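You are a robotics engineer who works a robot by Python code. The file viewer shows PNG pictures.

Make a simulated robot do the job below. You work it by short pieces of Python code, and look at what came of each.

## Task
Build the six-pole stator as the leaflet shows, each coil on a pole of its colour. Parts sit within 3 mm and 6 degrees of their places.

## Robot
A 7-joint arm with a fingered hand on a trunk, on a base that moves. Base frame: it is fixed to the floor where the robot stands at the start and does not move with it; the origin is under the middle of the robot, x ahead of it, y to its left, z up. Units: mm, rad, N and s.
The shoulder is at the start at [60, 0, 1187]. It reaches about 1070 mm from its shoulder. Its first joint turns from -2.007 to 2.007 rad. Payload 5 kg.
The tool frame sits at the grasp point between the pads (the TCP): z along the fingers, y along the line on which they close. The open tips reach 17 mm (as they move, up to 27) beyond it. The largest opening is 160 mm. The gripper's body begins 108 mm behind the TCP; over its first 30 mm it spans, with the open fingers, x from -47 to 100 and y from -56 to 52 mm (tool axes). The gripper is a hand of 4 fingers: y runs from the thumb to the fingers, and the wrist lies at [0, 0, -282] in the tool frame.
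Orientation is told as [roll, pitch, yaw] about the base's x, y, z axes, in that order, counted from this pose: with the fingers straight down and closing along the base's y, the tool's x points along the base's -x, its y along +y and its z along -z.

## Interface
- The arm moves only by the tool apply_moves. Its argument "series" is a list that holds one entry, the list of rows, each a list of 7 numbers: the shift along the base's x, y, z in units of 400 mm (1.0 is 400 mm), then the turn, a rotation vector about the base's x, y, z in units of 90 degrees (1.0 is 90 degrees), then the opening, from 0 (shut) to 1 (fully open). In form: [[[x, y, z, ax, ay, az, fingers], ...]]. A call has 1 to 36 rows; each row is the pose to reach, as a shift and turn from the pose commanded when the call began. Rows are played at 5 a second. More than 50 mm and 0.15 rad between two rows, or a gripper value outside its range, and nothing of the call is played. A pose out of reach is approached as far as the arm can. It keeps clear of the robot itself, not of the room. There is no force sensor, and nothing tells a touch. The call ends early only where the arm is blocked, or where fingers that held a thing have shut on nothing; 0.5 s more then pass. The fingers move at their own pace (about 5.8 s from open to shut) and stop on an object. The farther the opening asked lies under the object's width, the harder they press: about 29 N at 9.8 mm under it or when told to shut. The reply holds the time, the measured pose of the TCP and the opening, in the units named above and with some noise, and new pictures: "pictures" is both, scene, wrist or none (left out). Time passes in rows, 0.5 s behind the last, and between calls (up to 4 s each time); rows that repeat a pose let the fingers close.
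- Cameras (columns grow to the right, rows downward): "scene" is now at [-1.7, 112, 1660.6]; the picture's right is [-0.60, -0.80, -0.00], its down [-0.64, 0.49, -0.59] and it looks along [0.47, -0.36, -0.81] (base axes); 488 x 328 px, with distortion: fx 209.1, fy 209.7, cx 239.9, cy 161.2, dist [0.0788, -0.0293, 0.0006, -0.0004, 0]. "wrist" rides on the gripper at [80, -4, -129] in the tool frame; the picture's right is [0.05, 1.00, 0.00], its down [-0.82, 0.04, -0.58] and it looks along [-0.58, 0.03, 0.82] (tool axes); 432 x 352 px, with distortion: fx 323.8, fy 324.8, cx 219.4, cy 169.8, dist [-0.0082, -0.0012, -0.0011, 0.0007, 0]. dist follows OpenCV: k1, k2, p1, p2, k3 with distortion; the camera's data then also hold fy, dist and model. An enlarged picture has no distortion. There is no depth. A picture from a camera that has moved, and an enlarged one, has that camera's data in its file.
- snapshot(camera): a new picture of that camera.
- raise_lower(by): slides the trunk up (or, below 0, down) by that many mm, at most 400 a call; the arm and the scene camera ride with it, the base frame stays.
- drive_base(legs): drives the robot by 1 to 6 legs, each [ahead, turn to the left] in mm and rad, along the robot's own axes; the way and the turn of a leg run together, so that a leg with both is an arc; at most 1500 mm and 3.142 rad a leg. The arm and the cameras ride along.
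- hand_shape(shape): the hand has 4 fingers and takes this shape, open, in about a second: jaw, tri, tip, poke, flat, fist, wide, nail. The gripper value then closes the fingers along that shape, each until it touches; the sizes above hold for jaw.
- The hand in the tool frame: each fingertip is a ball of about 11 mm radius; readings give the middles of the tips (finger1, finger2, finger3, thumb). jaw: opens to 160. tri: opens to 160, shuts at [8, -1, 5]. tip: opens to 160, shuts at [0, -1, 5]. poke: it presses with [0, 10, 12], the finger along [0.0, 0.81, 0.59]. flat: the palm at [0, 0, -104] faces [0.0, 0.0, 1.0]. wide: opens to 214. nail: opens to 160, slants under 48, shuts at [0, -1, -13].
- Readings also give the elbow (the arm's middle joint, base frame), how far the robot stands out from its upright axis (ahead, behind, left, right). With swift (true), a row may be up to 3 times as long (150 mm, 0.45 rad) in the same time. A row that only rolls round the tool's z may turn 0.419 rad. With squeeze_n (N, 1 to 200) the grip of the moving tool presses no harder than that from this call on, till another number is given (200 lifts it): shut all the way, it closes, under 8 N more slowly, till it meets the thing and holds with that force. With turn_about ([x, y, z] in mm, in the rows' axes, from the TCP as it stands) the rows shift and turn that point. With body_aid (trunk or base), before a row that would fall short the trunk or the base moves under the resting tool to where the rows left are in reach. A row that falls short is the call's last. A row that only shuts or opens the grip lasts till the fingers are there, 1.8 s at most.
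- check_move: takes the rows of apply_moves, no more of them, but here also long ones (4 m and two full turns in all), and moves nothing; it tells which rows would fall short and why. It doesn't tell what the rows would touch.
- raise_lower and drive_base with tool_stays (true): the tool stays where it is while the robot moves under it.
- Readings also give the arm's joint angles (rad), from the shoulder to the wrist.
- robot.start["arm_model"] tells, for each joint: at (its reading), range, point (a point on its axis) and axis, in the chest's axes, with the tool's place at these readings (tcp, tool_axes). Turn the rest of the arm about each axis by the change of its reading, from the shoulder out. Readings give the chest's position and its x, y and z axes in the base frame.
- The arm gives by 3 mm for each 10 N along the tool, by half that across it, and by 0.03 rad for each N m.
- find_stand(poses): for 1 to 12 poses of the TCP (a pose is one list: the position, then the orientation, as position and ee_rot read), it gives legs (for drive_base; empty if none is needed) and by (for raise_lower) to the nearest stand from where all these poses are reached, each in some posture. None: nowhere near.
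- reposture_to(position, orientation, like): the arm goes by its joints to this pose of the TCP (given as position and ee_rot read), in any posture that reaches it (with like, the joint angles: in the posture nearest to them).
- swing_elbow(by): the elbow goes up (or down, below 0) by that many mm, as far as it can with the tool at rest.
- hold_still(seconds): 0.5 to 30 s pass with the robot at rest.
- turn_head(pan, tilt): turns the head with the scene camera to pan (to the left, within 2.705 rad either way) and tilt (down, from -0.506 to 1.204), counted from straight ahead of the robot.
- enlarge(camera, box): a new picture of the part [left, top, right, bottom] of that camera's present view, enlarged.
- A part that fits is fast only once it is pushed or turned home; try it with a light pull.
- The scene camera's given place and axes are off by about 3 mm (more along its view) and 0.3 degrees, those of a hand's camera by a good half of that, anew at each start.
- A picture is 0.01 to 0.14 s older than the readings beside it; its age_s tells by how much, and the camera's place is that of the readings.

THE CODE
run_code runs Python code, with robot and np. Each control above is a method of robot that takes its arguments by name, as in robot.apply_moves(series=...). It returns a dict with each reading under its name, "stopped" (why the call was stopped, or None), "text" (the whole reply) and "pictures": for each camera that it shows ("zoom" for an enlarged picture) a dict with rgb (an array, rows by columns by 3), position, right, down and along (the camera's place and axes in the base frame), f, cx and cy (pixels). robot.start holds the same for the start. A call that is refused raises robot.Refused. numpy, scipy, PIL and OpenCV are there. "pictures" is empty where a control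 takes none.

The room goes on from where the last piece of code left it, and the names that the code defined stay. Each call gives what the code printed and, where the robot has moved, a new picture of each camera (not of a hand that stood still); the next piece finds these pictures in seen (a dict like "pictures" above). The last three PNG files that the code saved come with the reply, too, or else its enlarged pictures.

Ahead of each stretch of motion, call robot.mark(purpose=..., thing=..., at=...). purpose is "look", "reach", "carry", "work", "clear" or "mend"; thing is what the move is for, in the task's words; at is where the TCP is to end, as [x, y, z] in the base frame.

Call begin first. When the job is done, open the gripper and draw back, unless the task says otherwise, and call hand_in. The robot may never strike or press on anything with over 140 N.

Request:
begin()

```text
The code runs in /workdir/runs/start0.
clock: 0.0
position: [-48.5, -598.5, 1063.9]
ee_rot: [0.0, 0.0, 0.0]
finger_gap: 160.0
shape: jaw
fingertips: [[29.5, 89.1, 6.9], [0.5, 89.9, 7.3], [-30.0, 90.2, 7.1], [-0.3, -91.8, 4.1]]
joint angles: [1.333, 0.641, -0.613, 1.484, 0.009, 1.344, 2.318]
elbow: [101.0, -254.2, 1474.1]
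trunk travel left (down, up): [-796.0, 194.0]
robot x, y, heading: [1.3, 1.4, 0.003]
stands out: [302.0, 302.0, 345.0, 706.0]
chest position: [0.5, -0.1, 1187.4]
chest axes: [[1.0, 0.0, 0.0], [0.0, 1.0, 0.0002], [0.0, -0.0002, 1.0]]
head pan, tilt: [-0.649, 0.939]
at 0 s; pictures: scene, wrist
```

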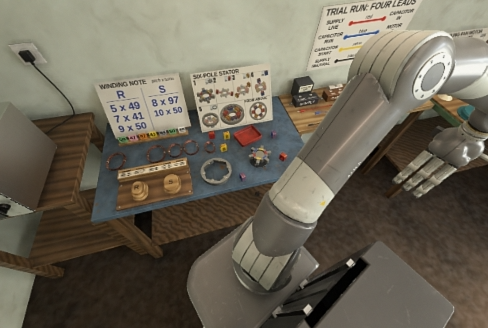

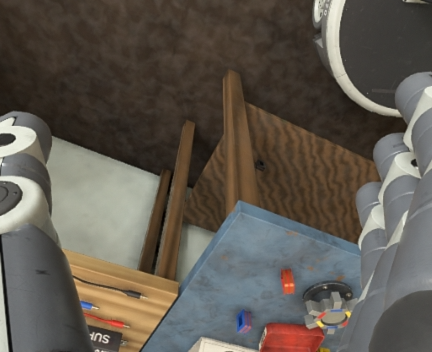

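```python
from PIL import Image
import cv2, json
def save(p, name, s=1):
    im=Image.fromarray(p['rgb'])
    if s!=1: im=im.resize((int(im.width*s),int(im.height*s)),Image.LANCZOS)
    im.save(name)
print(robot.start.keys())
print(robot.start['arm_model'])
z1=robot.enlarge(camera='scene',box=[186,60,280,136])['pictures']['zoom']
z2=robot.enlarge(camera='scene',box=[190,115,300,195])['pictures']['zoom']
z3=robot.enlarge(camera='scene',box=[85,60,320,230])['pictures']['zoom']
print({k:v for k,v in z1.items() if k!='rgb'}, z1['rgb'].shape)
save(z1,'a.png',2);save(z2,'b.png',2);save(z3,'c.png',2)
```

```text
dict_keys(['stopped', 'text', 'clock', 'position', 'ee_rot', 'finger_gap', 'shape', 'fingertips', 'joint angles', 'elbow', 'trunk travel left (down, up)', 'robot x, y, heading', 'stands out', 'chest position', 'chest axes', 'head pan, tilt', 'pictures', 'arm_model'])
{'at': [1.33361, 0.64123, -0.61209, 1.48423, 0.00942, 1.34408, 2.31797], 'range': [[-1.95477, 1.95477], [-0.31416, 2.70526], [-2.56563, 2.56563], [0.03491, 2.56563], [-2.86234, 2.86234], [-2.86234, 2.86234], [-3.00197, 3.00197]], 'point': [[60.0, 0.2, -99.9], [60.0, 0.2, 0.1], [76.3, -67.3, 93.1], [98.4, -255.2, 290.8], [56.2, -378.6, 271.4], [-48.3, -597.9, 159.6], [-48.3, -597.9, 89.6]], 'axis': [[0.0, -0.0002, -1.0], [0.972, 0.2349, 0.0], [0.1405, -0.5813, 0.8015], [0.9037, -0.2553, -0.3436], [-0.3907, -0.82, -0.4182], [0.5886, -0.6354, -0.4999], [-0.0001, -0.0005, -1.0]], 'slides': [False, False, False, False, False, False, False], 'tcp': [-48.3, -598.0, -122.1], 'tool_axes': [[-1.0, -0.0002, 0.0001], [-0.0002, 1.0, -0.0005], [-0.0001, -0.0005, -1.0]]}
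{'position': array([  -1.7,  112. , 1660.6]), 'right': array([-6.050e-01, -7.962e-01, -1.000e-04]), 'down': array([-0.6428,  0.4885, -0.59  ]), 'along': array([ 0.4699, -0.3569, -0.8074]), 'f': 920.6, 'cx': 273.9, 'cy': 437.3, 'age_s': 0.051} (327, 488, 3)
at 0 s; pictures: a.png, b.png, c.png
```

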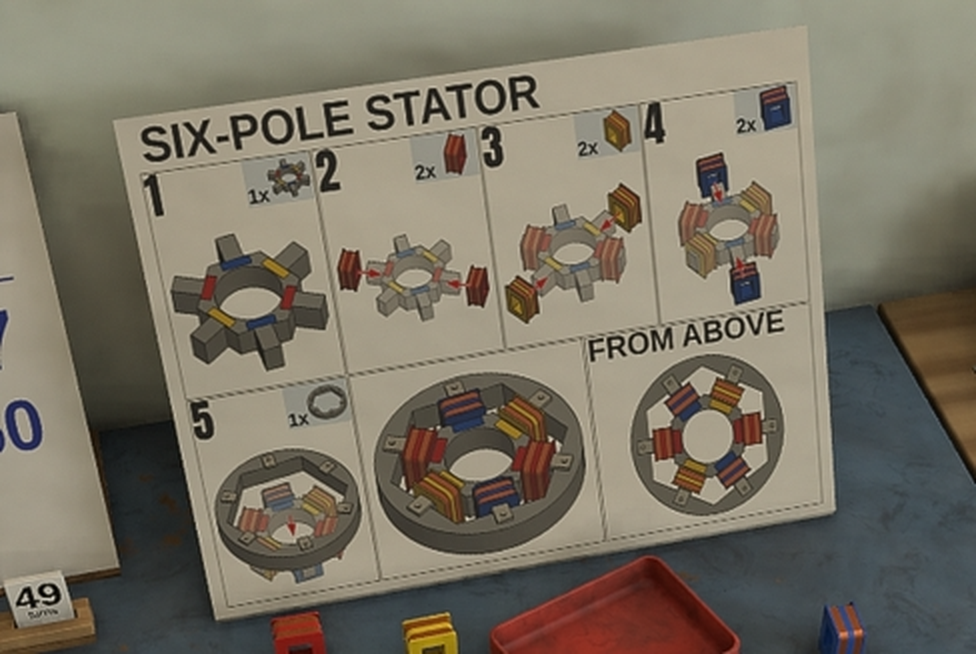

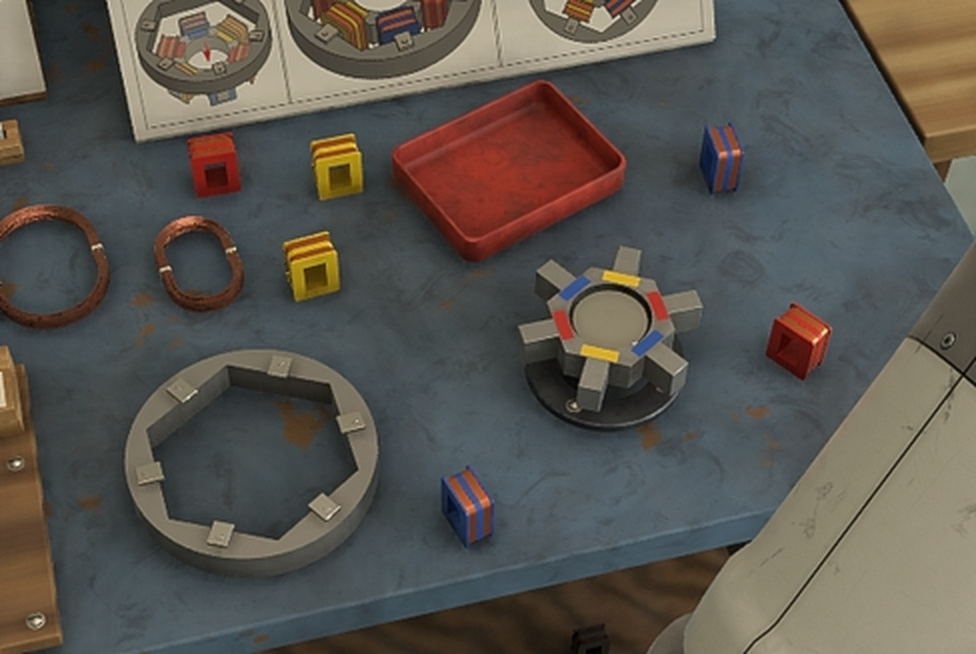

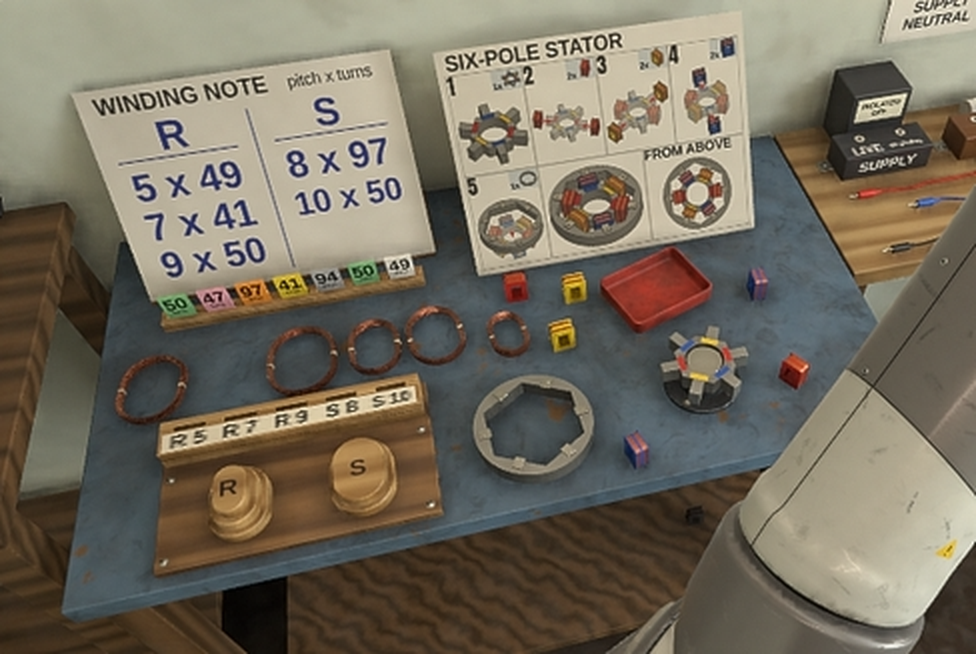

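```python
def zoom(cam,box,name=None,s=2):
    p=robot.enlarge(camera=cam,box=box)['pictures']['zoom']
    if name: save(p,name,s)
    return p
za=zoom('scene',[190,72,240,106],'a.png')
zb=zoom('scene',[228,66,278,100],'b.png')
zc=zoom('scene',[196,96,276,134],'c.png')
print(za['f'],zb['f'],zc['f'])
```

```text
2054.6 2055.7 1279.7
at 0 s; pictures: a.png, b.png, c.png
```

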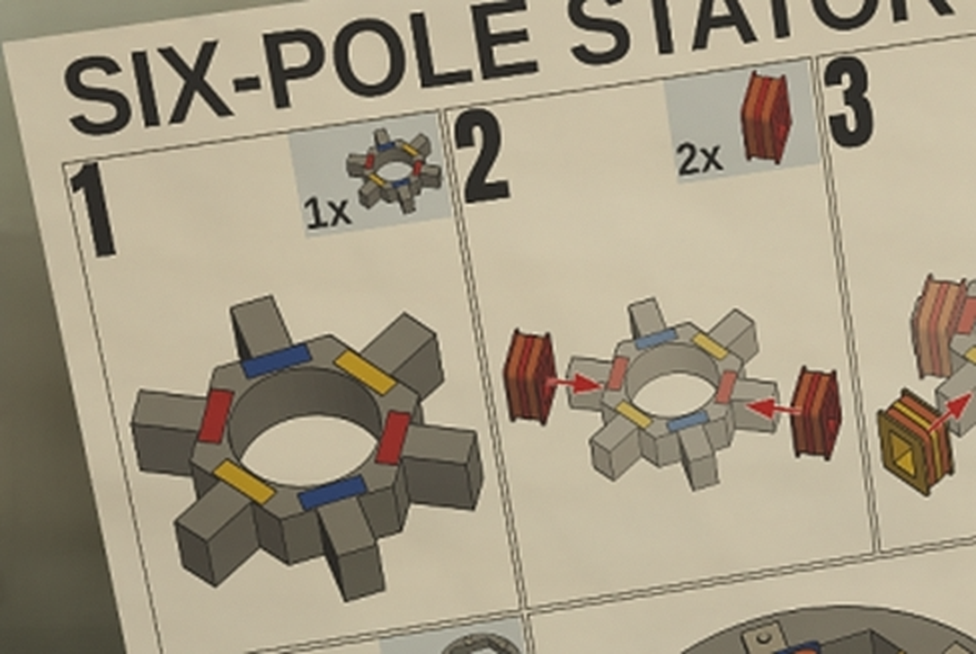

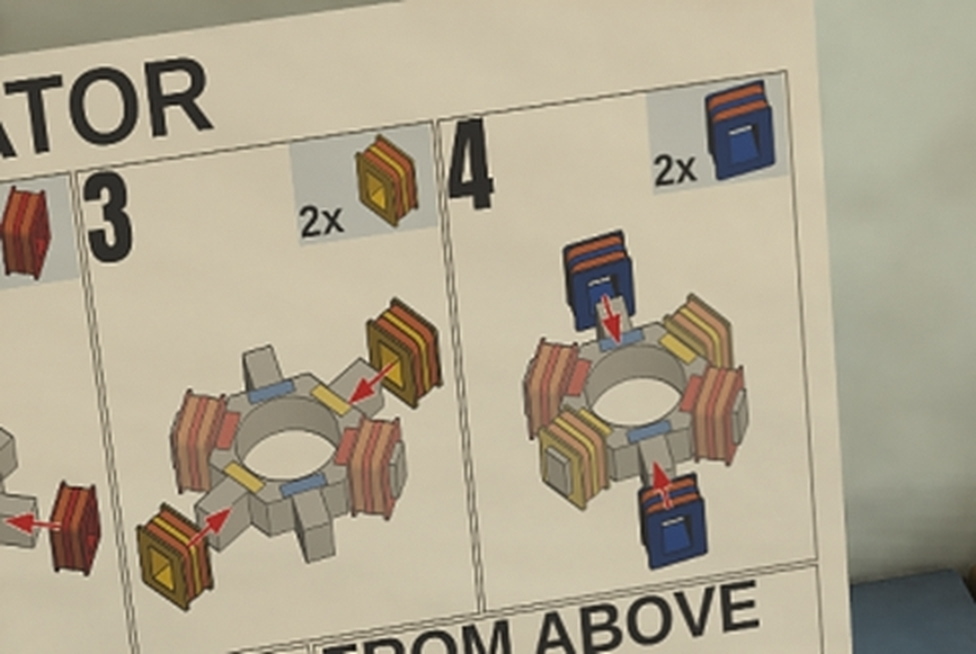

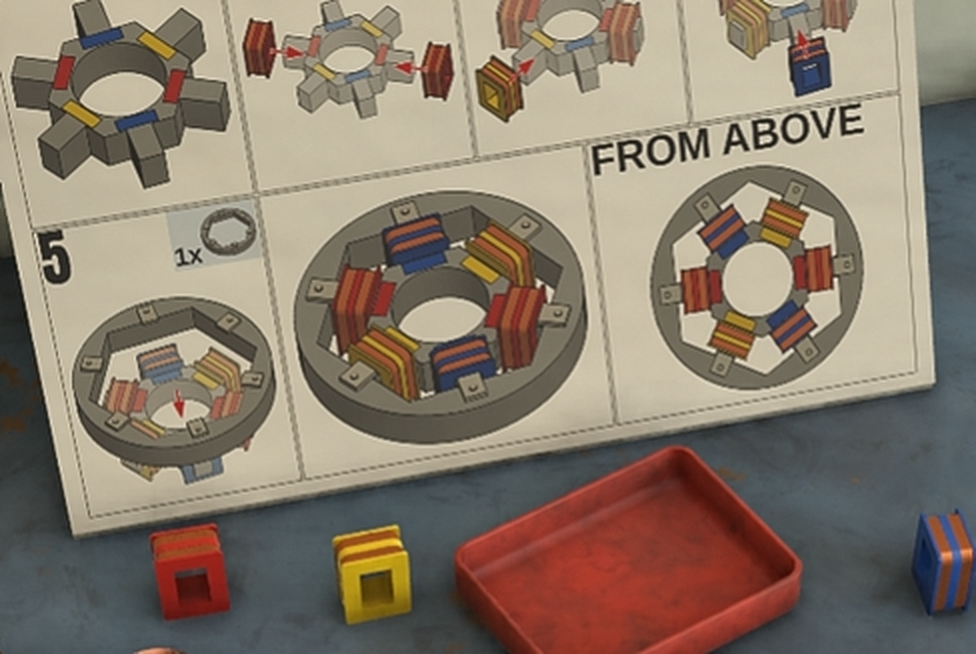

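```python
S_core=zoom('scene',[240,143,280,171],'a.png')
S_ring=zoom('scene',[194,155,238,187],'b.png')
W_core=zoom('wrist',[270,262,370,345],'c.png')
for p in (S_core,S_ring,W_core): print({k:v for k,v in p.items() if k!='rgb'},p['rgb'].shape)
```

```text
{'position': array([  -1.7,  112. , 1660.6]), 'right': array([-6.050e-01, -7.962e-01, -1.000e-04]), 'down': array([-0.6428,  0.4885, -0.59  ]), 'along': array([ 0.4699, -0.3569, -0.8074]), 'f': 2455.0, 'cx': 8.5, 'cy': 212.7, 'age_s': 0.051} (327, 488, 3)
{'position': array([  -1.7,  112. , 1660.6]), 'right': array([-6.050e-01, -7.962e-01, -1.000e-04]), 'down': array([-0.6428,  0.4885, -0.59  ]), 'along': array([ 0.4699, -0.3569, -0.8074]), 'f': 2151.1, 'cx': 488.7, 'cy': 63.1, 'age_s': 0.051} (327, 488, 3)
{'position': array([-129.4, -601.9, 1193.5]), 'right': array([-5.170e-02,  9.987e-01, -3.000e-04]), 'down': array([0.8149, 0.0424, 0.578 ]), 'along': array([ 0.5773,  0.0296, -0.816 ]), 'f': 1352.3, 'cx': -205.6, 'cy': -384.5, 'age_s': 0.046} (349, 432, 3)
at 0 s; pictures: a.png, b.png, c.png
```

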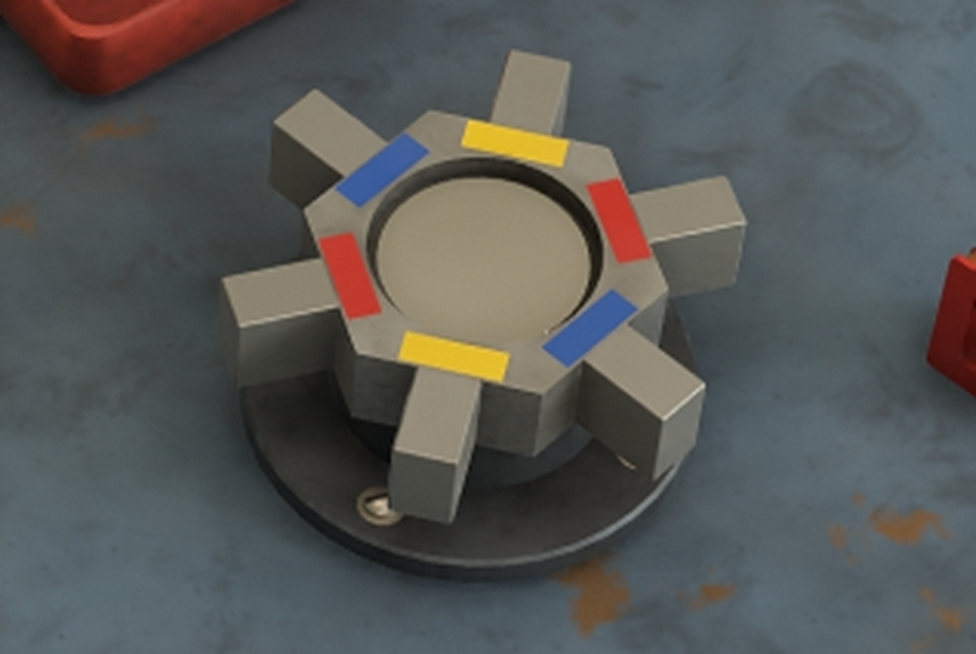

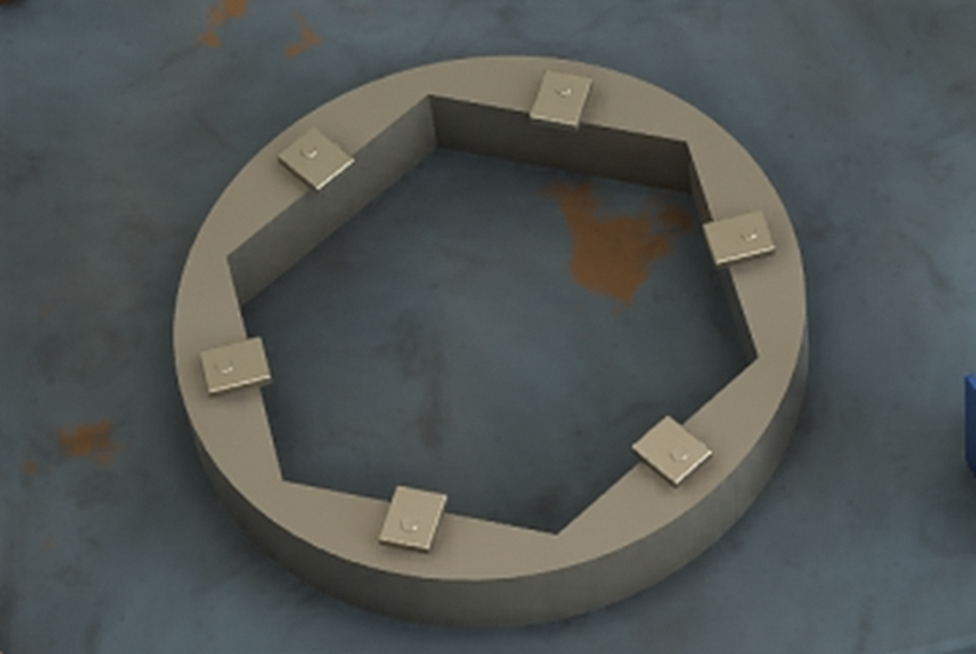

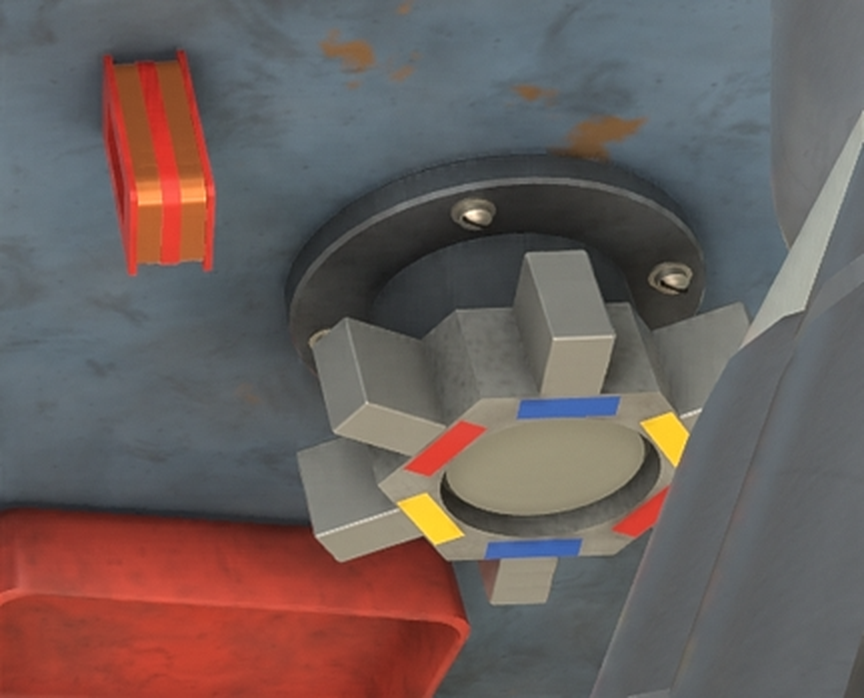

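```python
from scipy.optimize import least_squares
from scipy.spatial.transform import Rotation as Rot
np.set_printoptions(precision=2,suppress=True,linewidth=150)
def ray(p,uv,s=2):
    u=(uv[0]+0.5)/s-0.5; v=(uv[1]+0.5)/s-0.5
    d=np.array(p['along'])+np.array(p['right'])*(u-p['cx'])/p['f']+np.array(p['down'])*(v-p['cy'])/p.get('fy',p['f'])
    return np.array(p['position'],float), d/np.linalg.norm(d)
def proj(p,X,s=2):
    X=np.atleast_2d(X)-np.array(p['position'])
    z=X@np.array(p['along'])
    u=p['cx']+p['f']*(X@np.array(p['right']))/z; v=p['cy']+p.get('fy',p['f'])*(X@np.array(p['down']))/z
    return np.stack([(u+0.5)*s-0.5,(v+0.5)*s-0.5],1)
def tri(rays):
    A=np.zeros((3,3));b=np.zeros(3)
    for o,d in rays:
        M=np.eye(3)-np.outer(d,d);A+=M;b+=M@o
    X=np.linalg.solve(A,b)
    return X,[np.linalg.norm(np.cross(X-o,d)) for o,d in rays]
def onz(p,uv,z,s=2):
    o,d=ray(p,uv,s); return o+d*(z-o[2])/d[2]
pairs=[((705,384),(553,338)),((666,420),(614,337)),((746,222),(366,402)),((726,176),(334,431)),((570,63),(317,537)),((513,50),(338,562)),((316,89),(491,603)),((274,122),(547,602)),((696,442),(526,253)),((656,479),(585,251))]
for a,b in pairs:
    print(*tri([ray(S_core,a),ray(W_core,b)]))
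print(*tri([ray(S_core,(905,522)),ray(W_core,(347,50))]))
print(*tri([ray(S_core,(712,594)),ray(W_core,(531,93))]))
print(robot.start['pictures']['scene'].keys())
```

```text
[ 392.92 -364.99  852.77] [np.float64(1.4199705128778106), np.float64(1.4199705128777635)]
[ 390.77 -352.29  853.34] [np.float64(1.5641584152858723), np.float64(1.5641584152859966)]
[ 419.23 -400.23  852.89] [np.float64(1.339520248423044), np.float64(1.339520248423122)]
[ 430.83 -405.04  853.09] [np.float64(1.232088453176111), np.float64(1.2320884531762226)]
[ 474.71 -399.61  853.01] [np.float64(1.4242919979889854), np.float64(1.424291997989061)]
[ 485.08 -392.36  853.01] [np.float64(1.5737797121741954), np.float64(1.5737797121740638)]
[ 502.39 -351.55  852.68] [np.float64(1.4132434378435497), np.float64(1.413243437843612)]
[ 500.57 -338.45  852.98] [np.float64(1.4723904877788503), np.float64(1.4723904877787093)]
[ 392.6  -365.24  832.36] [np.float64(1.2572379588502685), np.float64(1.2572379588502602)]
[ 390.68 -352.37  832.49] [np.float64(1.46922808077766), np.float64(1.4692280807776454)]
[ 364.46 -404.48  801.11] [np.float64(1.0934868252161032), np.float64(1.0934868252159842)]
[ 375.92 -359.32  801.65] [np.float64(1.7282310400200385), np.float64(1.7282310400200354)]
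dict_keys(['position', 'right', 'down', 'along', 'f', 'cx', 'cy', 'fy', 'dist', 'model', 'age_s', 'rgb'])
at 0 s; pictures: none, as the robot has not moved
```

```python
cs={'R1':(212,136),'Y1':(226,136),'Y2':(224,148),'B1':(273,134),'R2':(283,157),'B2':(243,177)}
SZ={}
for k,(u,v) in cs.items():
    SZ[k]=zoom('scene',[u-12,v-8,u+12,v+8])
    print(k,SZ[k]['f'],SZ[k]['rgb'].shape)
def mont(ps,name,s=2):
    ims=[Image.fromarray(p['rgb']).resize((p['rgb'].shape[1]*s,p['rgb'].shape[0]*s),Image.LANCZOS) for p in ps]
    W=max(i.width for i in ims);H=sum(i.height for i in ims)
    m=Image.new('RGB',(W,H));y=0
    for i in ims: m.paste(i,(0,y));y+=i.height
    m.save(name)
save(SZ['R1'],'a.png',2);save(SZ['Y1'],'b.png',2);save(SZ['Y2'],'c.png',2)
```

```text
R1 3408.1 (327, 488, 3)
Y1 3408.1 (327, 488, 3)
Y2 3408.1 (327, 488, 3)
B1 3408.1 (327, 488, 3)
R2 3408.1 (327, 488, 3)
B2 3408.1 (327, 488, 3)
at 0 s; pictures: a.png, b.png, c.png
```

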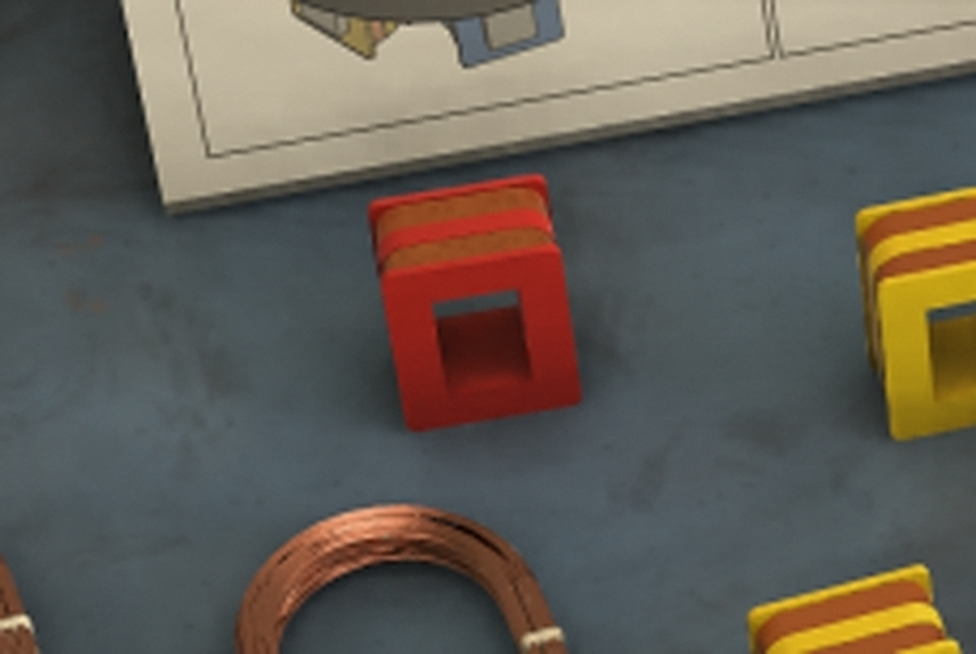

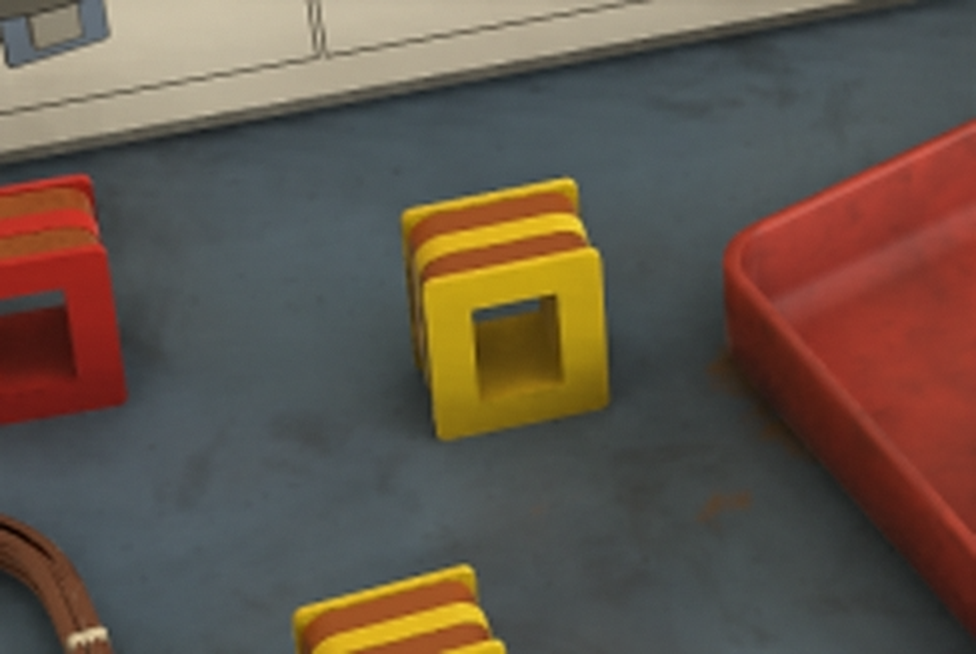

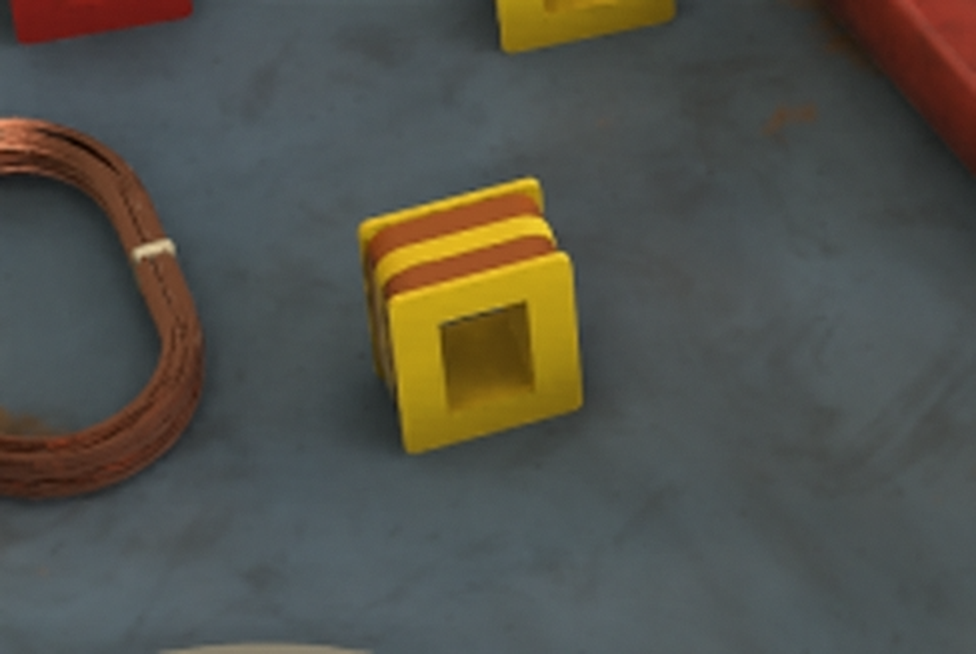

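```python
save(SZ['B1'],'a.png',2);save(SZ['R2'],'b.png',2);save(SZ['B2'],'c.png',2)
```

```text
at 0 s; pictures: a.png, b.png, c.png
```

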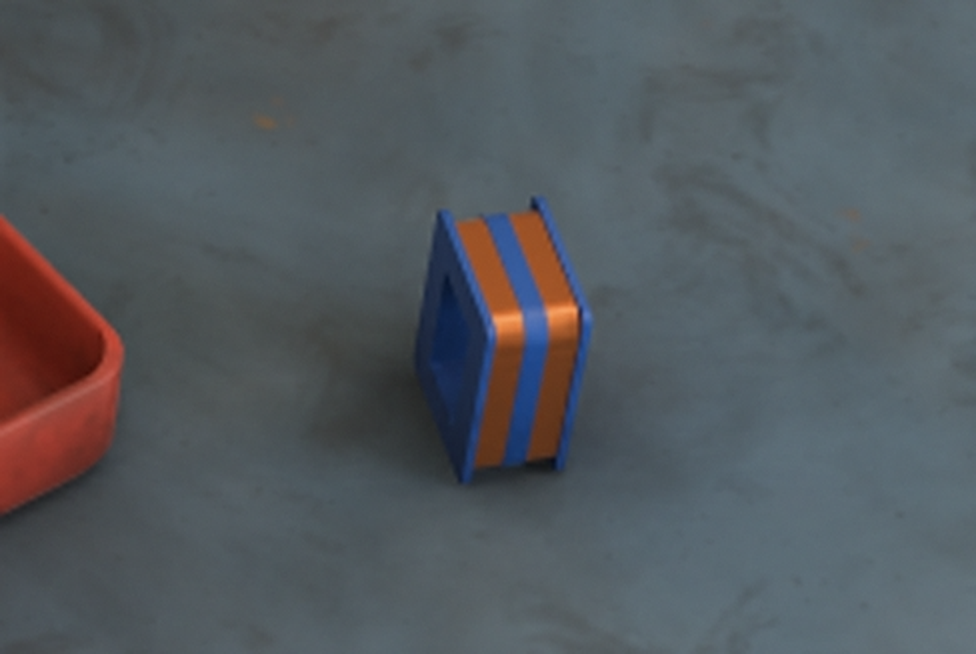

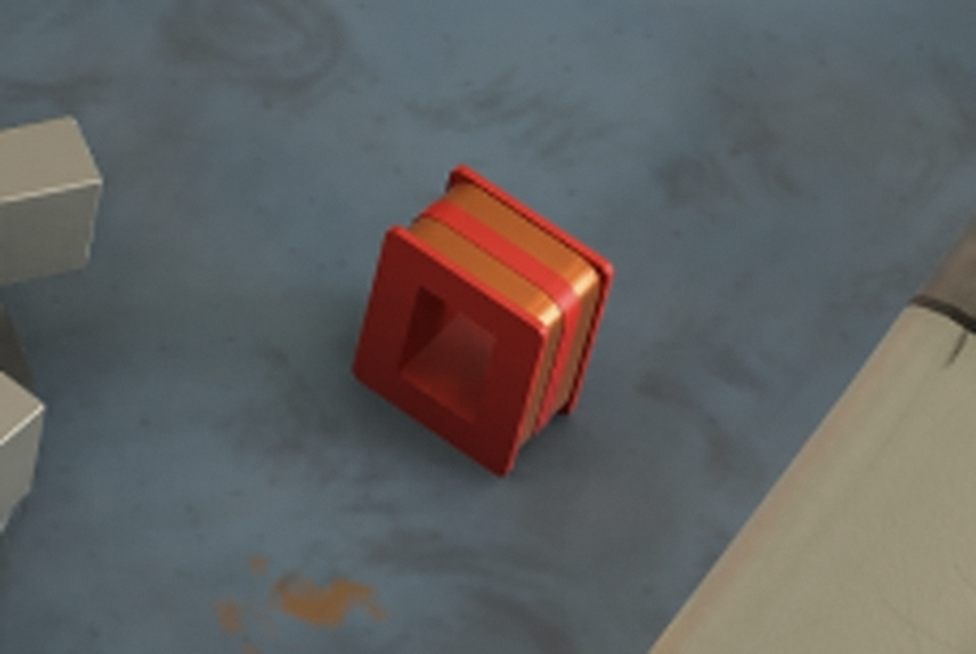

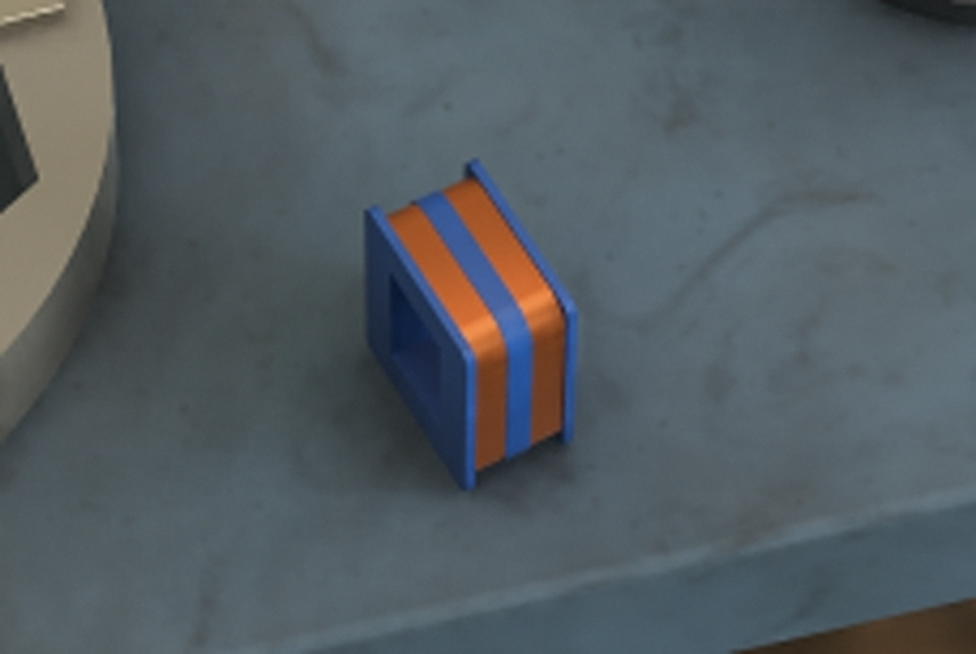

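```python
ZT=800.5
# corner labels (sa,sw,top): a = axis pointing out of the visible face, w = z x a
obs={
'R1':[((1,-1,1),(382,274)),((1,1,1),(562,246)),((1,-1,0),(408,433)),((1,1,0),(584,403)),((-1,-1,1),(367,202)),((-1,1,1),(546,173))],
'Y1':[((1,-1,1),(423,282)),((1,1,1),(602,247)),((1,-1,0),(437,442)),((1,1,0),(611,405)),((-1,-1,1),(401,212)),((-1,1,1),(577,176))],
'Y2':[((1,-1,1),(388,299)),((1,1,1),(570,251)),((1,-1,0),(405,456)),((1,1,0),(584,406)),((-1,-1,1),(358,222)),((-1,1,1),(540,176))],
'B1':[((1,-1,1),(438,211)),((1,1,1),(487,330)),((1,1,0),(461,485)),((1,-1,0),(414,365)),((-1,-1,1),(543,195)),((-1,1,1),(595,315)),((-1,1,0),(563,471))],
'R2':[((1,-1,1),(388,228)),((1,1,1),(543,328)),((1,1,0),(505,479)),((1,-1,0),(351,375)),((-1,-1,1),(462,163)),((-1,1,1),(616,265)),((-1,1,0),(573,415))],
'B2':[((1,-1,1),(365,209)),((1,1,1),(466,358)),((1,1,0),(464,492)),((1,-1,0),(367,345)),((-1,-1,1),(476,157)),((-1,1,1),(578,303)),((-1,1,0),(573,441))]}
def cpt(x,y,th,T,W,H,l,z=None):
    a=np.array([np.cos(th),np.sin(th),0]);w=np.array([-np.sin(th),np.cos(th),0])
    return np.array([x,y,ZT if z is None else z])+a*l[0]*T/2+w*l[1]*W/2+np.array([0,0,H*l[2]])
coil={}
for k,o in obs.items():
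    c=onz(SZ[k],np.mean([b for a,b in o],0),820)
    f=lambda q:np.concatenate([proj(SZ[k],cpt(*q,l))[0]-uv for l,uv in o])
    r=least_squares(f,[c[0],c[1],2.2,17,29,37])
    coil[k]=r.x
    print(k,r.x[:2],np.degrees(r.x[2]).round(1),r.x[3:],np.abs(r.fun).max().round(1))
holes={'R1':[(434,303),(520,290),(531,378),(447,394)],'Y1':[(472,311),(557,293),(563,382),(480,402)],'Y2':[(440,324),(527,300),(536,390),(449,413)]}
for k,h in holes.items():
    x,y,th,T,W,H=coil[k];a=np.array([np.cos(th),np.sin(th),0]);w=np.array([-np.sin(th),np.cos(th),0]);c=np.array([x,y,ZT])+a*T/2
    for uv in h:
        o,d=ray(SZ[k],uv);X=o+d*((c-o)@a)/(d@a);print(k,((X-c)@w).round(1),(X[2]-ZT).round(1))
# ring
hexp=[(430,95),(688,141),(758,357),(557,535),(283,480),(227,259)]
for zt in (820,822,824,826):
    P=np.array([onz(S_ring,u,zt) for u in hexp]);c=P.mean(0)
    print(zt,c,np.linalg.norm(P-c,axis=1),np.degrees(np.arctan2(*(P-c)[:,1::-1].T))%60, proj(S_ring,[P[0,0],P[0,1],ZT]),proj(S_ring,[P[1,0],P[1,1],ZT]))
for u in [(174,330),(806,300),(510,55),(460,580),(531,123),(578,127),(545,70),(592,74)]:
    print(np.linalg.norm(onz(S_ring,u,822)-np.array([onz(S_ring,u,822) for u in hexp]).mean(0)))
hub=[(431,110),(610,147),(668,288),(543,394),(357,353),(305,211)]
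for z in (853,855):
    P=np.array([onz(S_core,u,z) for u in hub]);c=P.mean(0);print(c,np.linalg.norm(P-c,axis=1),np.degrees(np.arctan2(*(P-c)[:,1::-1].T))%60)
tips=[(705,384),(666,420),(746,222),(726,176),(570,63),(513,50),(316,89),(274,122),(221,279),(240,326),(393,451),(458,463)]
P=np.array([onz(S_core,u,853) for u in tips]);c=P.mean(0);print(c,np.linalg.norm(P-c,axis=1),np.degrees(np.arctan2(*(P-c)[:,1::-1].T))%60)
```

```text
R1 [ 720.14 -242.75] 155.6 [16.96 29.98 38.51] 0.9
Y1 [ 669.64 -306.68] 158.5 [16.64 30.23 38.79] 0.6
Y2 [ 608.89 -244.37] 162.1 [16.69 30.07 39.05] 1.1
B1 [ 521.14 -515.52] 64.2 [18.19 28.21 37.67] 1.4
R2 [ 378.75 -448.6 ] 99.0 [17.85 29.38 38.01] 4.1
B2 [ 407.58 -214.04] 82.3 [18.29 28.86 37.3 ] 1.5
R1 -7.3 30.0
R1 7.1 29.7
R1 6.7 8.3
R1 -7.6 7.8
Y1 -7.4 29.8
Y1 7.1 30.0
Y1 7.1 8.3
Y1 -7.3 7.6
Y2 -7.2 29.9
Y2 7.2 30.1
Y2 7.4 7.5
Y2 -7.2 7.6
820 [ 515.01 -136.84  820.  ] [64.77 65.44 64.69 64.94 64.96 64.81] [39.79 40.08 40.22 39.88 39.78 40.66] [[438.   141.92]] [[692.18 187.59]]
822 [ 513.78 -136.25  822.  ] [64.62 65.28 64.53 64.78 64.8  64.66] [39.79 40.08 40.22 39.88 39.78 40.66] [[438.84 146.79]] [[692.63 192.42]]
824 [ 512.55 -135.66  824.  ] [64.46 65.13 64.38 64.63 64.65 64.5 ] [39.79 40.08 40.22 39.88 39.78 40.66] [[439.69 151.66]] [[693.08 197.27]]
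826 [ 511.32 -135.07  826.  ] [64.31 64.97 64.23 64.47 64.49 64.35] [39.79 40.08 40.22 39.88 39.78 40.66] [[440.53 156.55]] [[693.53 202.12]]
73.80661306174179
73.79262064181364
73.95893240553275
73.62617844414433
53.71121068138319
55.03385297684066
69.89820031006965
71.04831523780183
[ 445.59 -350.71  853.  ] [38.95 39.27 38.77 39.   39.1  38.78] [36.95 37.3  37.27 37.07 37.01 37.62]
[ 444.48 -349.57  855.  ] [38.85 39.17 38.67 38.9  39.   38.68] [36.95 37.3  37.27 37.07 37.01 37.62]
[ 445.29 -350.42  853.  ] [55.37 55.8  55.68 55.74 55.49 55.73 55.55 55.47 56.01 55.55 56.13 55.45] [13.79  0.76  0.6  13.82  0.43 13.44  0.34 13.85  0.54 13.74  0.06 13.81]
at 0 s; pictures: none, as the robot has not moved
```

```python
BL=onz(z1,(217,618),ZT+1);BR=onz(z1,(835,513),ZT+1);e=(BR-BL)/np.linalg.norm(BR-BL)
def onplane(p,uv,c,n):
    o,d=ray(p,uv);return o+d*((c-o)@n)/(d@n)
TL=onplane(z1,(113,120),BL,e);TR=onplane(z1,(806,26),BR,e)
print('leaflet',BL,BR,TL,TR,np.degrees(np.arctan2(e[1],e[0])))
nl=np.array([-e[1],e[0],0]);print(nl,(TL-BL)@nl)
for k in coil: print(k,(np.r_[coil[k][:2],0]-BL)@nl)
print('tray',[onz(z2,u,818) for u in [(390,155),(543,78),(630,160),(470,245)]])
print('table edge',[onz(z3,u,800) for u in [(62,612),(775,455),(775,137)]])
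AM=robot.start['arm_model'];CH=np.array(robot.start['chest position'])
def fk(q,ch=CH):
    Rr=np.eye(3);t=np.zeros(3);pts=[]
    for i in range(7):
        p=np.array(AM['point'][i]);a=np.array(AM['axis'][i]);a=a/np.linalg.norm(a)
        pts.append(Rr@p+t+ch)
        Ri=Rot.from_rotvec(a*(q[i]-AM['at'][i])).as_matrix()
        t=t+Rr@(p-Ri@p);Rr=Rr@Ri
    return Rr@np.array(AM['tcp'])+t+ch, Rr@np.array(AM['tool_axes']).T, pts
R0=np.diag([-1.,1,-1])
def Rtool(rpy): return Rot.from_euler('xyz',rpy).as_matrix()@R0
def ik(P,yaw,q0):
    Rt=Rtool([0,0,np.radians(yaw)])
    def f(q):
        p,Rr,_=fk(q);return np.r_[(p-P)/10,Rot.from_matrix(Rr@Rt.T).as_rotvec()*30,(q-q0)[:6]*0.05]
    return least_squares(f,q0).x
q0=np.array(AM['at'])
for nm,P,yaw in [('R2',[379,-449,825],99),('core',[446,-351,848],67),('R1',[720,-243,825],155.6),('Y1',[670,-307,825],158.5),('Y2',[609,-244,825],162),('B1',[521,-515,825],64),('B2',[408,-214,825],82),('ring',[514,-136,820],90)]:
    q=ik(np.array(P),yaw,q0);print(nm,q,'elbow',fk(q)[2][3],'yaw range',yaw-np.degrees(3-q[6]),yaw+np.degrees(3+q[6]))
```

```text
leaflet [ 790.48 -221.98  801.5 ] [ 622.21 -604.91  801.5 ] [ 763.39 -210.08 1167.09] [ 764.14 -667.27 1059.17] -113.721670232351
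[ 0.92 -0.4   0.  ] -29.585586745322992
R1 -56.04216418680745
Y1 -76.55003144191689
Y2 -157.24156242054937
B1 -128.4956934623948
R2 -285.77038247534523
B2 -353.74007137785964
tray [array([ 659.19, -342.31,  818.  ]), array([ 654.01, -470.13,  818.  ]), array([ 558.44, -467.31,  818.  ]), array([ 564.12, -336.58,  818.  ])]
table edge [array([631.58, 400.39, 800.  ]), array([ 309.37, -352.97,  800.  ]), array([ 766.  , -783.57,  800.  ])]
R2 [ 0.81  0.84 -0.19  1.77  0.09  0.66  1.66] elbow [ 271.84 -230.79 1418.23] yaw range 22.188789285193707 365.96346636368764
core [ 0.64  0.74 -0.12  1.88  0.    0.62  2.51] elbow [ 289.66 -176.02 1447.66] yaw range 39.19530713191894 382.96998421041286
R1 [ 0.27  1.14 -0.17  1.09 -0.1   1.08  1.25] elbow [ 413.74 -102.85 1313.36] yaw range 55.581885729439605 399.3565628079335
Y1 [ 0.37  1.09 -0.16  1.21 -0.08  1.01  1.1 ] elbow [ 394.03 -137.18 1332.86] yaw range 49.75424099752553 393.52891807601947
Y2 [ 0.36  0.91 -0.08  1.58 -0.1   0.76  1.2 ] elbow [ 367.56 -119.79 1393.8 ] yaw range 58.68790040330401 402.46257748179795
B1 [ 0.7   1.12 -0.25  1.16  0.01  1.05  2.31] elbow [ 332.81 -242.55 1322.34] yaw range 24.611770157937954 368.38644723643193
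B2 [ 0.54  0.64 -0.02  2.22 -0.04  0.32  2.61] elbow [ 286.04 -134.76 1474.14] yaw range 59.89074425814676 403.6654213366407
ring [ 0.31  0.73  0.02  2.02 -0.15  0.45  2.76] elbow [ 334.1   -86.22 1450.01] yaw range 76.46470068797348 420.23937776646744
at 0 s; pictures: none, as the robot has not moved
```

```python
def f(q):
    up=nl*q[0]+np.array([0,0,q[1]])
    return np.r_[proj(z1,BL+up)[0]-(113,120),proj(z1,BR+up)[0]-(806,26)]
r=least_squares(f,[80,280]);print(r.x,r.fun)

from scipy.ndimage import map_coordinates, gaussian_filter
def Rz(t): return Rot.from_rotvec([0,0,t]).as_matrix()
# ---- geometry: lists of boxes (centre, R, half) for occlusion and of edges (P0,P1)
def core_geom(c,th,Rt=55.3,pw=13,ph=20.5,ap=33.8,dh=0.5):
    # c = centre at the level of the pole tops
    E=[];B=[];c=np.array(c,float)
    for k in range(6):
        R=Rz(th+k*np.pi/3);g=lambda *v:c+R@np.array(v,float)
        for s in(-1,1):
            E.append((g(ap+2,s*pw/2,0),g(Rt-1,s*pw/2,0)))
            E.append((g(ap+2,s*pw/2,-ph),g(Rt-1,s*pw/2,-ph)))
            E.append((g(Rt,s*pw/2,-1),g(Rt,s*pw/2,-ph+1)))
        E.append((g(Rt,-pw/2+1,0),g(Rt,pw/2-1,0)))
        E.append((g(Rt,-pw/2+1,-ph),g(Rt,pw/2-1,-ph)))
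        B.append((g(Rt/2,0,-ph/2),R,np.array([Rt/2,pw/2,ph/2])))
        if k<3: B.append((g(0,0,-ph/2),R,np.array([ap,ap*np.tan(np.pi/6),ph/2+dh])))
    return E,B
def coil_geom(c,R,T=17,W=30,H=38,hw=14.5,hh=22,fl=1.5):
    E=[];c=np.array(c,float);g=lambda *v:c+R@np.array(v,float)
    for a in(-1,1):
        for s in(-1,1):
            E.append((g(a*T/2,-hw/2+1,s*hh/2),g(a*T/2,hw/2-1,s*hh/2)))
            E.append((g(a*T/2,s*hw/2,-hh/2+1),g(a*T/2,s*hw/2,hh/2-1)))
            for x in (T/2,T/2-fl):
                E.append((g(a*x,-W/2+2.5,s*H/2),g(a*x,W/2-2.5,s*H/2)))
                E.append((g(a*x,s*W/2,-H/2+2.5),g(a*x,s*W/2,H/2-2.5)))
    B=[(c,R,np.array([T/2,W/2-1,H/2-1]))]+[(g(a*(T-fl)/2,0,0),R,np.array([fl/2,W/2,H/2])) for a in(-1,1)]
    return E,B
def visible(X,o,B,eps=0.08):
    vis=np.ones(len(X),bool)
    for c,R,h in B:
        x=(X-c)@R;d=(o-X)@R;d=np.where(np.abs(d)<1e-9,1e-9,d)
        t1=(-(h-eps)-x)/d;t2=((h-eps)-x)/d
        lo=np.minimum(t1,t2).max(1);hi=np.maximum(t1,t2).min(1)
        vis&=~((lo<hi)&(hi>0))
    return vis
def samples(E,n=10):
    E=np.array(E);t=np.linspace(0,1,n)[None,:,None]
    X=(E[:,0:1]*(1-t)+E[:,1:2]*t).reshape(-1,3);D=np.repeat(E[:,1]-E[:,0],n,0)
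    return X,D/np.linalg.norm(D,axis=1)[:,None]
def draw(p,geoms,name,s=2,n=10):
    im=np.array(Image.fromarray(p['rgb']).resize((p['rgb'].shape[1]*s,p['rgb'].shape[0]*s),Image.LANCZOS))
    B=sum([g[1] for g in geoms],[])
    for g in geoms:
        X,_=samples(g[0],n);v=visible(X,np.array(p['position']),B)
        for u in proj(p,X[v],s):
            if abs(u).max()<5000: cv2.circle(im,(int(round(u[0]*8)),int(round(u[1]*8))),8,(0,255,0),-1,cv2.LINE_AA,3)
    Image.fromarray(im).save(name)
def find_edges(p,X,D,rng,thr=5):
    im=gaussian_filter(p['rgb'].astype(float),(0.7,0.7,0))
    U=proj(p,X,1);Tn=proj(p,X+D*0.5,1)-U;Tn/=np.linalg.norm(Tn,axis=1)[:,None];N=np.c_[-Tn[:,1],Tn[:,0]]
    ts=np.arange(-rng-0.5,rng+0.51,0.25)
    prof=0
    for o in(-1.5,0,1.5):
        P=U[:,None]+N[:,None]*ts[None,:,None]+Tn[:,None]*o
        prof=prof+np.stack([map_coordinates(im[...,c],[P[...,1],P[...,0]],order=3,mode='nearest') for c in range(3)],-1)/3
    g=np.linalg.norm(np.gradient(prof,0.25,axis=1),axis=2)
    pk=(g[:,1:-1]>g[:,:-2])&(g[:,1:-1]>=g[:,2:])
    sc=np.where(pk,g[:,1:-1]*np.exp(-0.5*(ts[1:-1]/(rng*0.8))**2),0)
    i=sc.argmax(1)+1;ar=np.arange(len(U))
    a,b,c=g[ar,i-1],g[ar,i],g[ar,i+1];off=ts[i]+0.25*0.5*(a-c)/np.minimum(a-2*b+c,-1e-9)
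    h,w=im.shape[:2]
    ok=(sc.max(1)>0)&(b>thr)&(U[:,0]>4)&(U[:,0]<w-5)&(U[:,1]>4)&(U[:,1]<h-5)
    if 'mask' in p: ok&=p['mask'][np.clip(U[:,1].round().astype(int),0,h-1),np.clip(U[:,0].round().astype(int),0,w-1)]
    return U+N*off[:,None],N,ok
def efit(ps,geom,q0,rngs=(5,3,2,1.5),occ=[],prior=None,thr=5,verbose=True):
    q=np.array(q0,float)
    for rng in rngs:
        M=[]
        for j,p in enumerate(ps):
            E,B=geom(q,j);X,D=samples(E)
            U,N,ok=find_edges(p,X,D,rng,thr);ok&=visible(X,np.array(p['position']),B+occ);M.append((U[ok],N[ok],ok))
        def f(q):
            r=[((proj(p,samples(geom(q,j)[0])[0][ok],1)-U)*N).sum(1) for j,(p,(U,N,ok)) in enumerate(zip(ps,M))]
            if prior is not None: r.append((q-np.array(q0))/np.array(prior))
            return np.concatenate(r)
        r=least_squares(f,q,loss='soft_l1',f_scale=0.4,x_scale='jac');q=r.x
    if verbose: print('  n',[int(m[2].sum()) for m in M],'med px',np.median(np.abs(r.fun)).round(2))
    return q
g=lambda q,j:core_geom(q[:3]+(j==1)*np.array([q[7],q[8],0]),np.radians(q[3]),q[4],q[5],q[6])
qc=efit([S_core,W_core],g,[445.3,-350.4,853,7.1,55.3,13,20.5,1.6,-2.6]);print(qc)
draw(S_core,[g(qc,0)],'a.png');draw(W_core,[g(qc,1)],'b.png')
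ks=list(coil)
g2=lambda q,j:coil_geom([q[6+3*j],q[7+3*j],ZT+q[2]/2],Rz(np.radians(q[8+3*j])),*q[:6])
q=[17.3,29.6,38,14.5,22,1.5]+sum([[coil[k][0],coil[k][1],np.degrees(coil[k][2])] for k in ks],[])
qq=efit([SZ[k] for k in ks],g2,q,rngs=(3,2,2));print(qq[:6]);print(ks,qq[6:].reshape(-1,3))
draw(SZ['R2'],[g2(qq,4)],'c.png')
```

```text
[154.03 257.43] [ 4.6  -2.2   0.34  1.31]
  n [321, 249] med px 0.24
[ 445.21 -350.26  853.23    7.     55.37   13.5    20.98    3.23   -2.03]
  n [152, 136, 135, 128, 129, 131] med px 0.18
[18.   29.96 37.84 14.65 22.63  1.59]
['R1', 'Y1', 'Y2', 'B1', 'R2', 'B2'] [[ 720.71 -242.69  155.45]
 [ 670.2  -306.73  158.14]
 [ 609.44 -244.51  161.98]
 [ 521.22 -515.34   63.63]
 [ 378.91 -448.51   99.16]
 [ 407.46 -213.74   81.81]]
at 0 s; pictures: a.png, b.png, c.png
```

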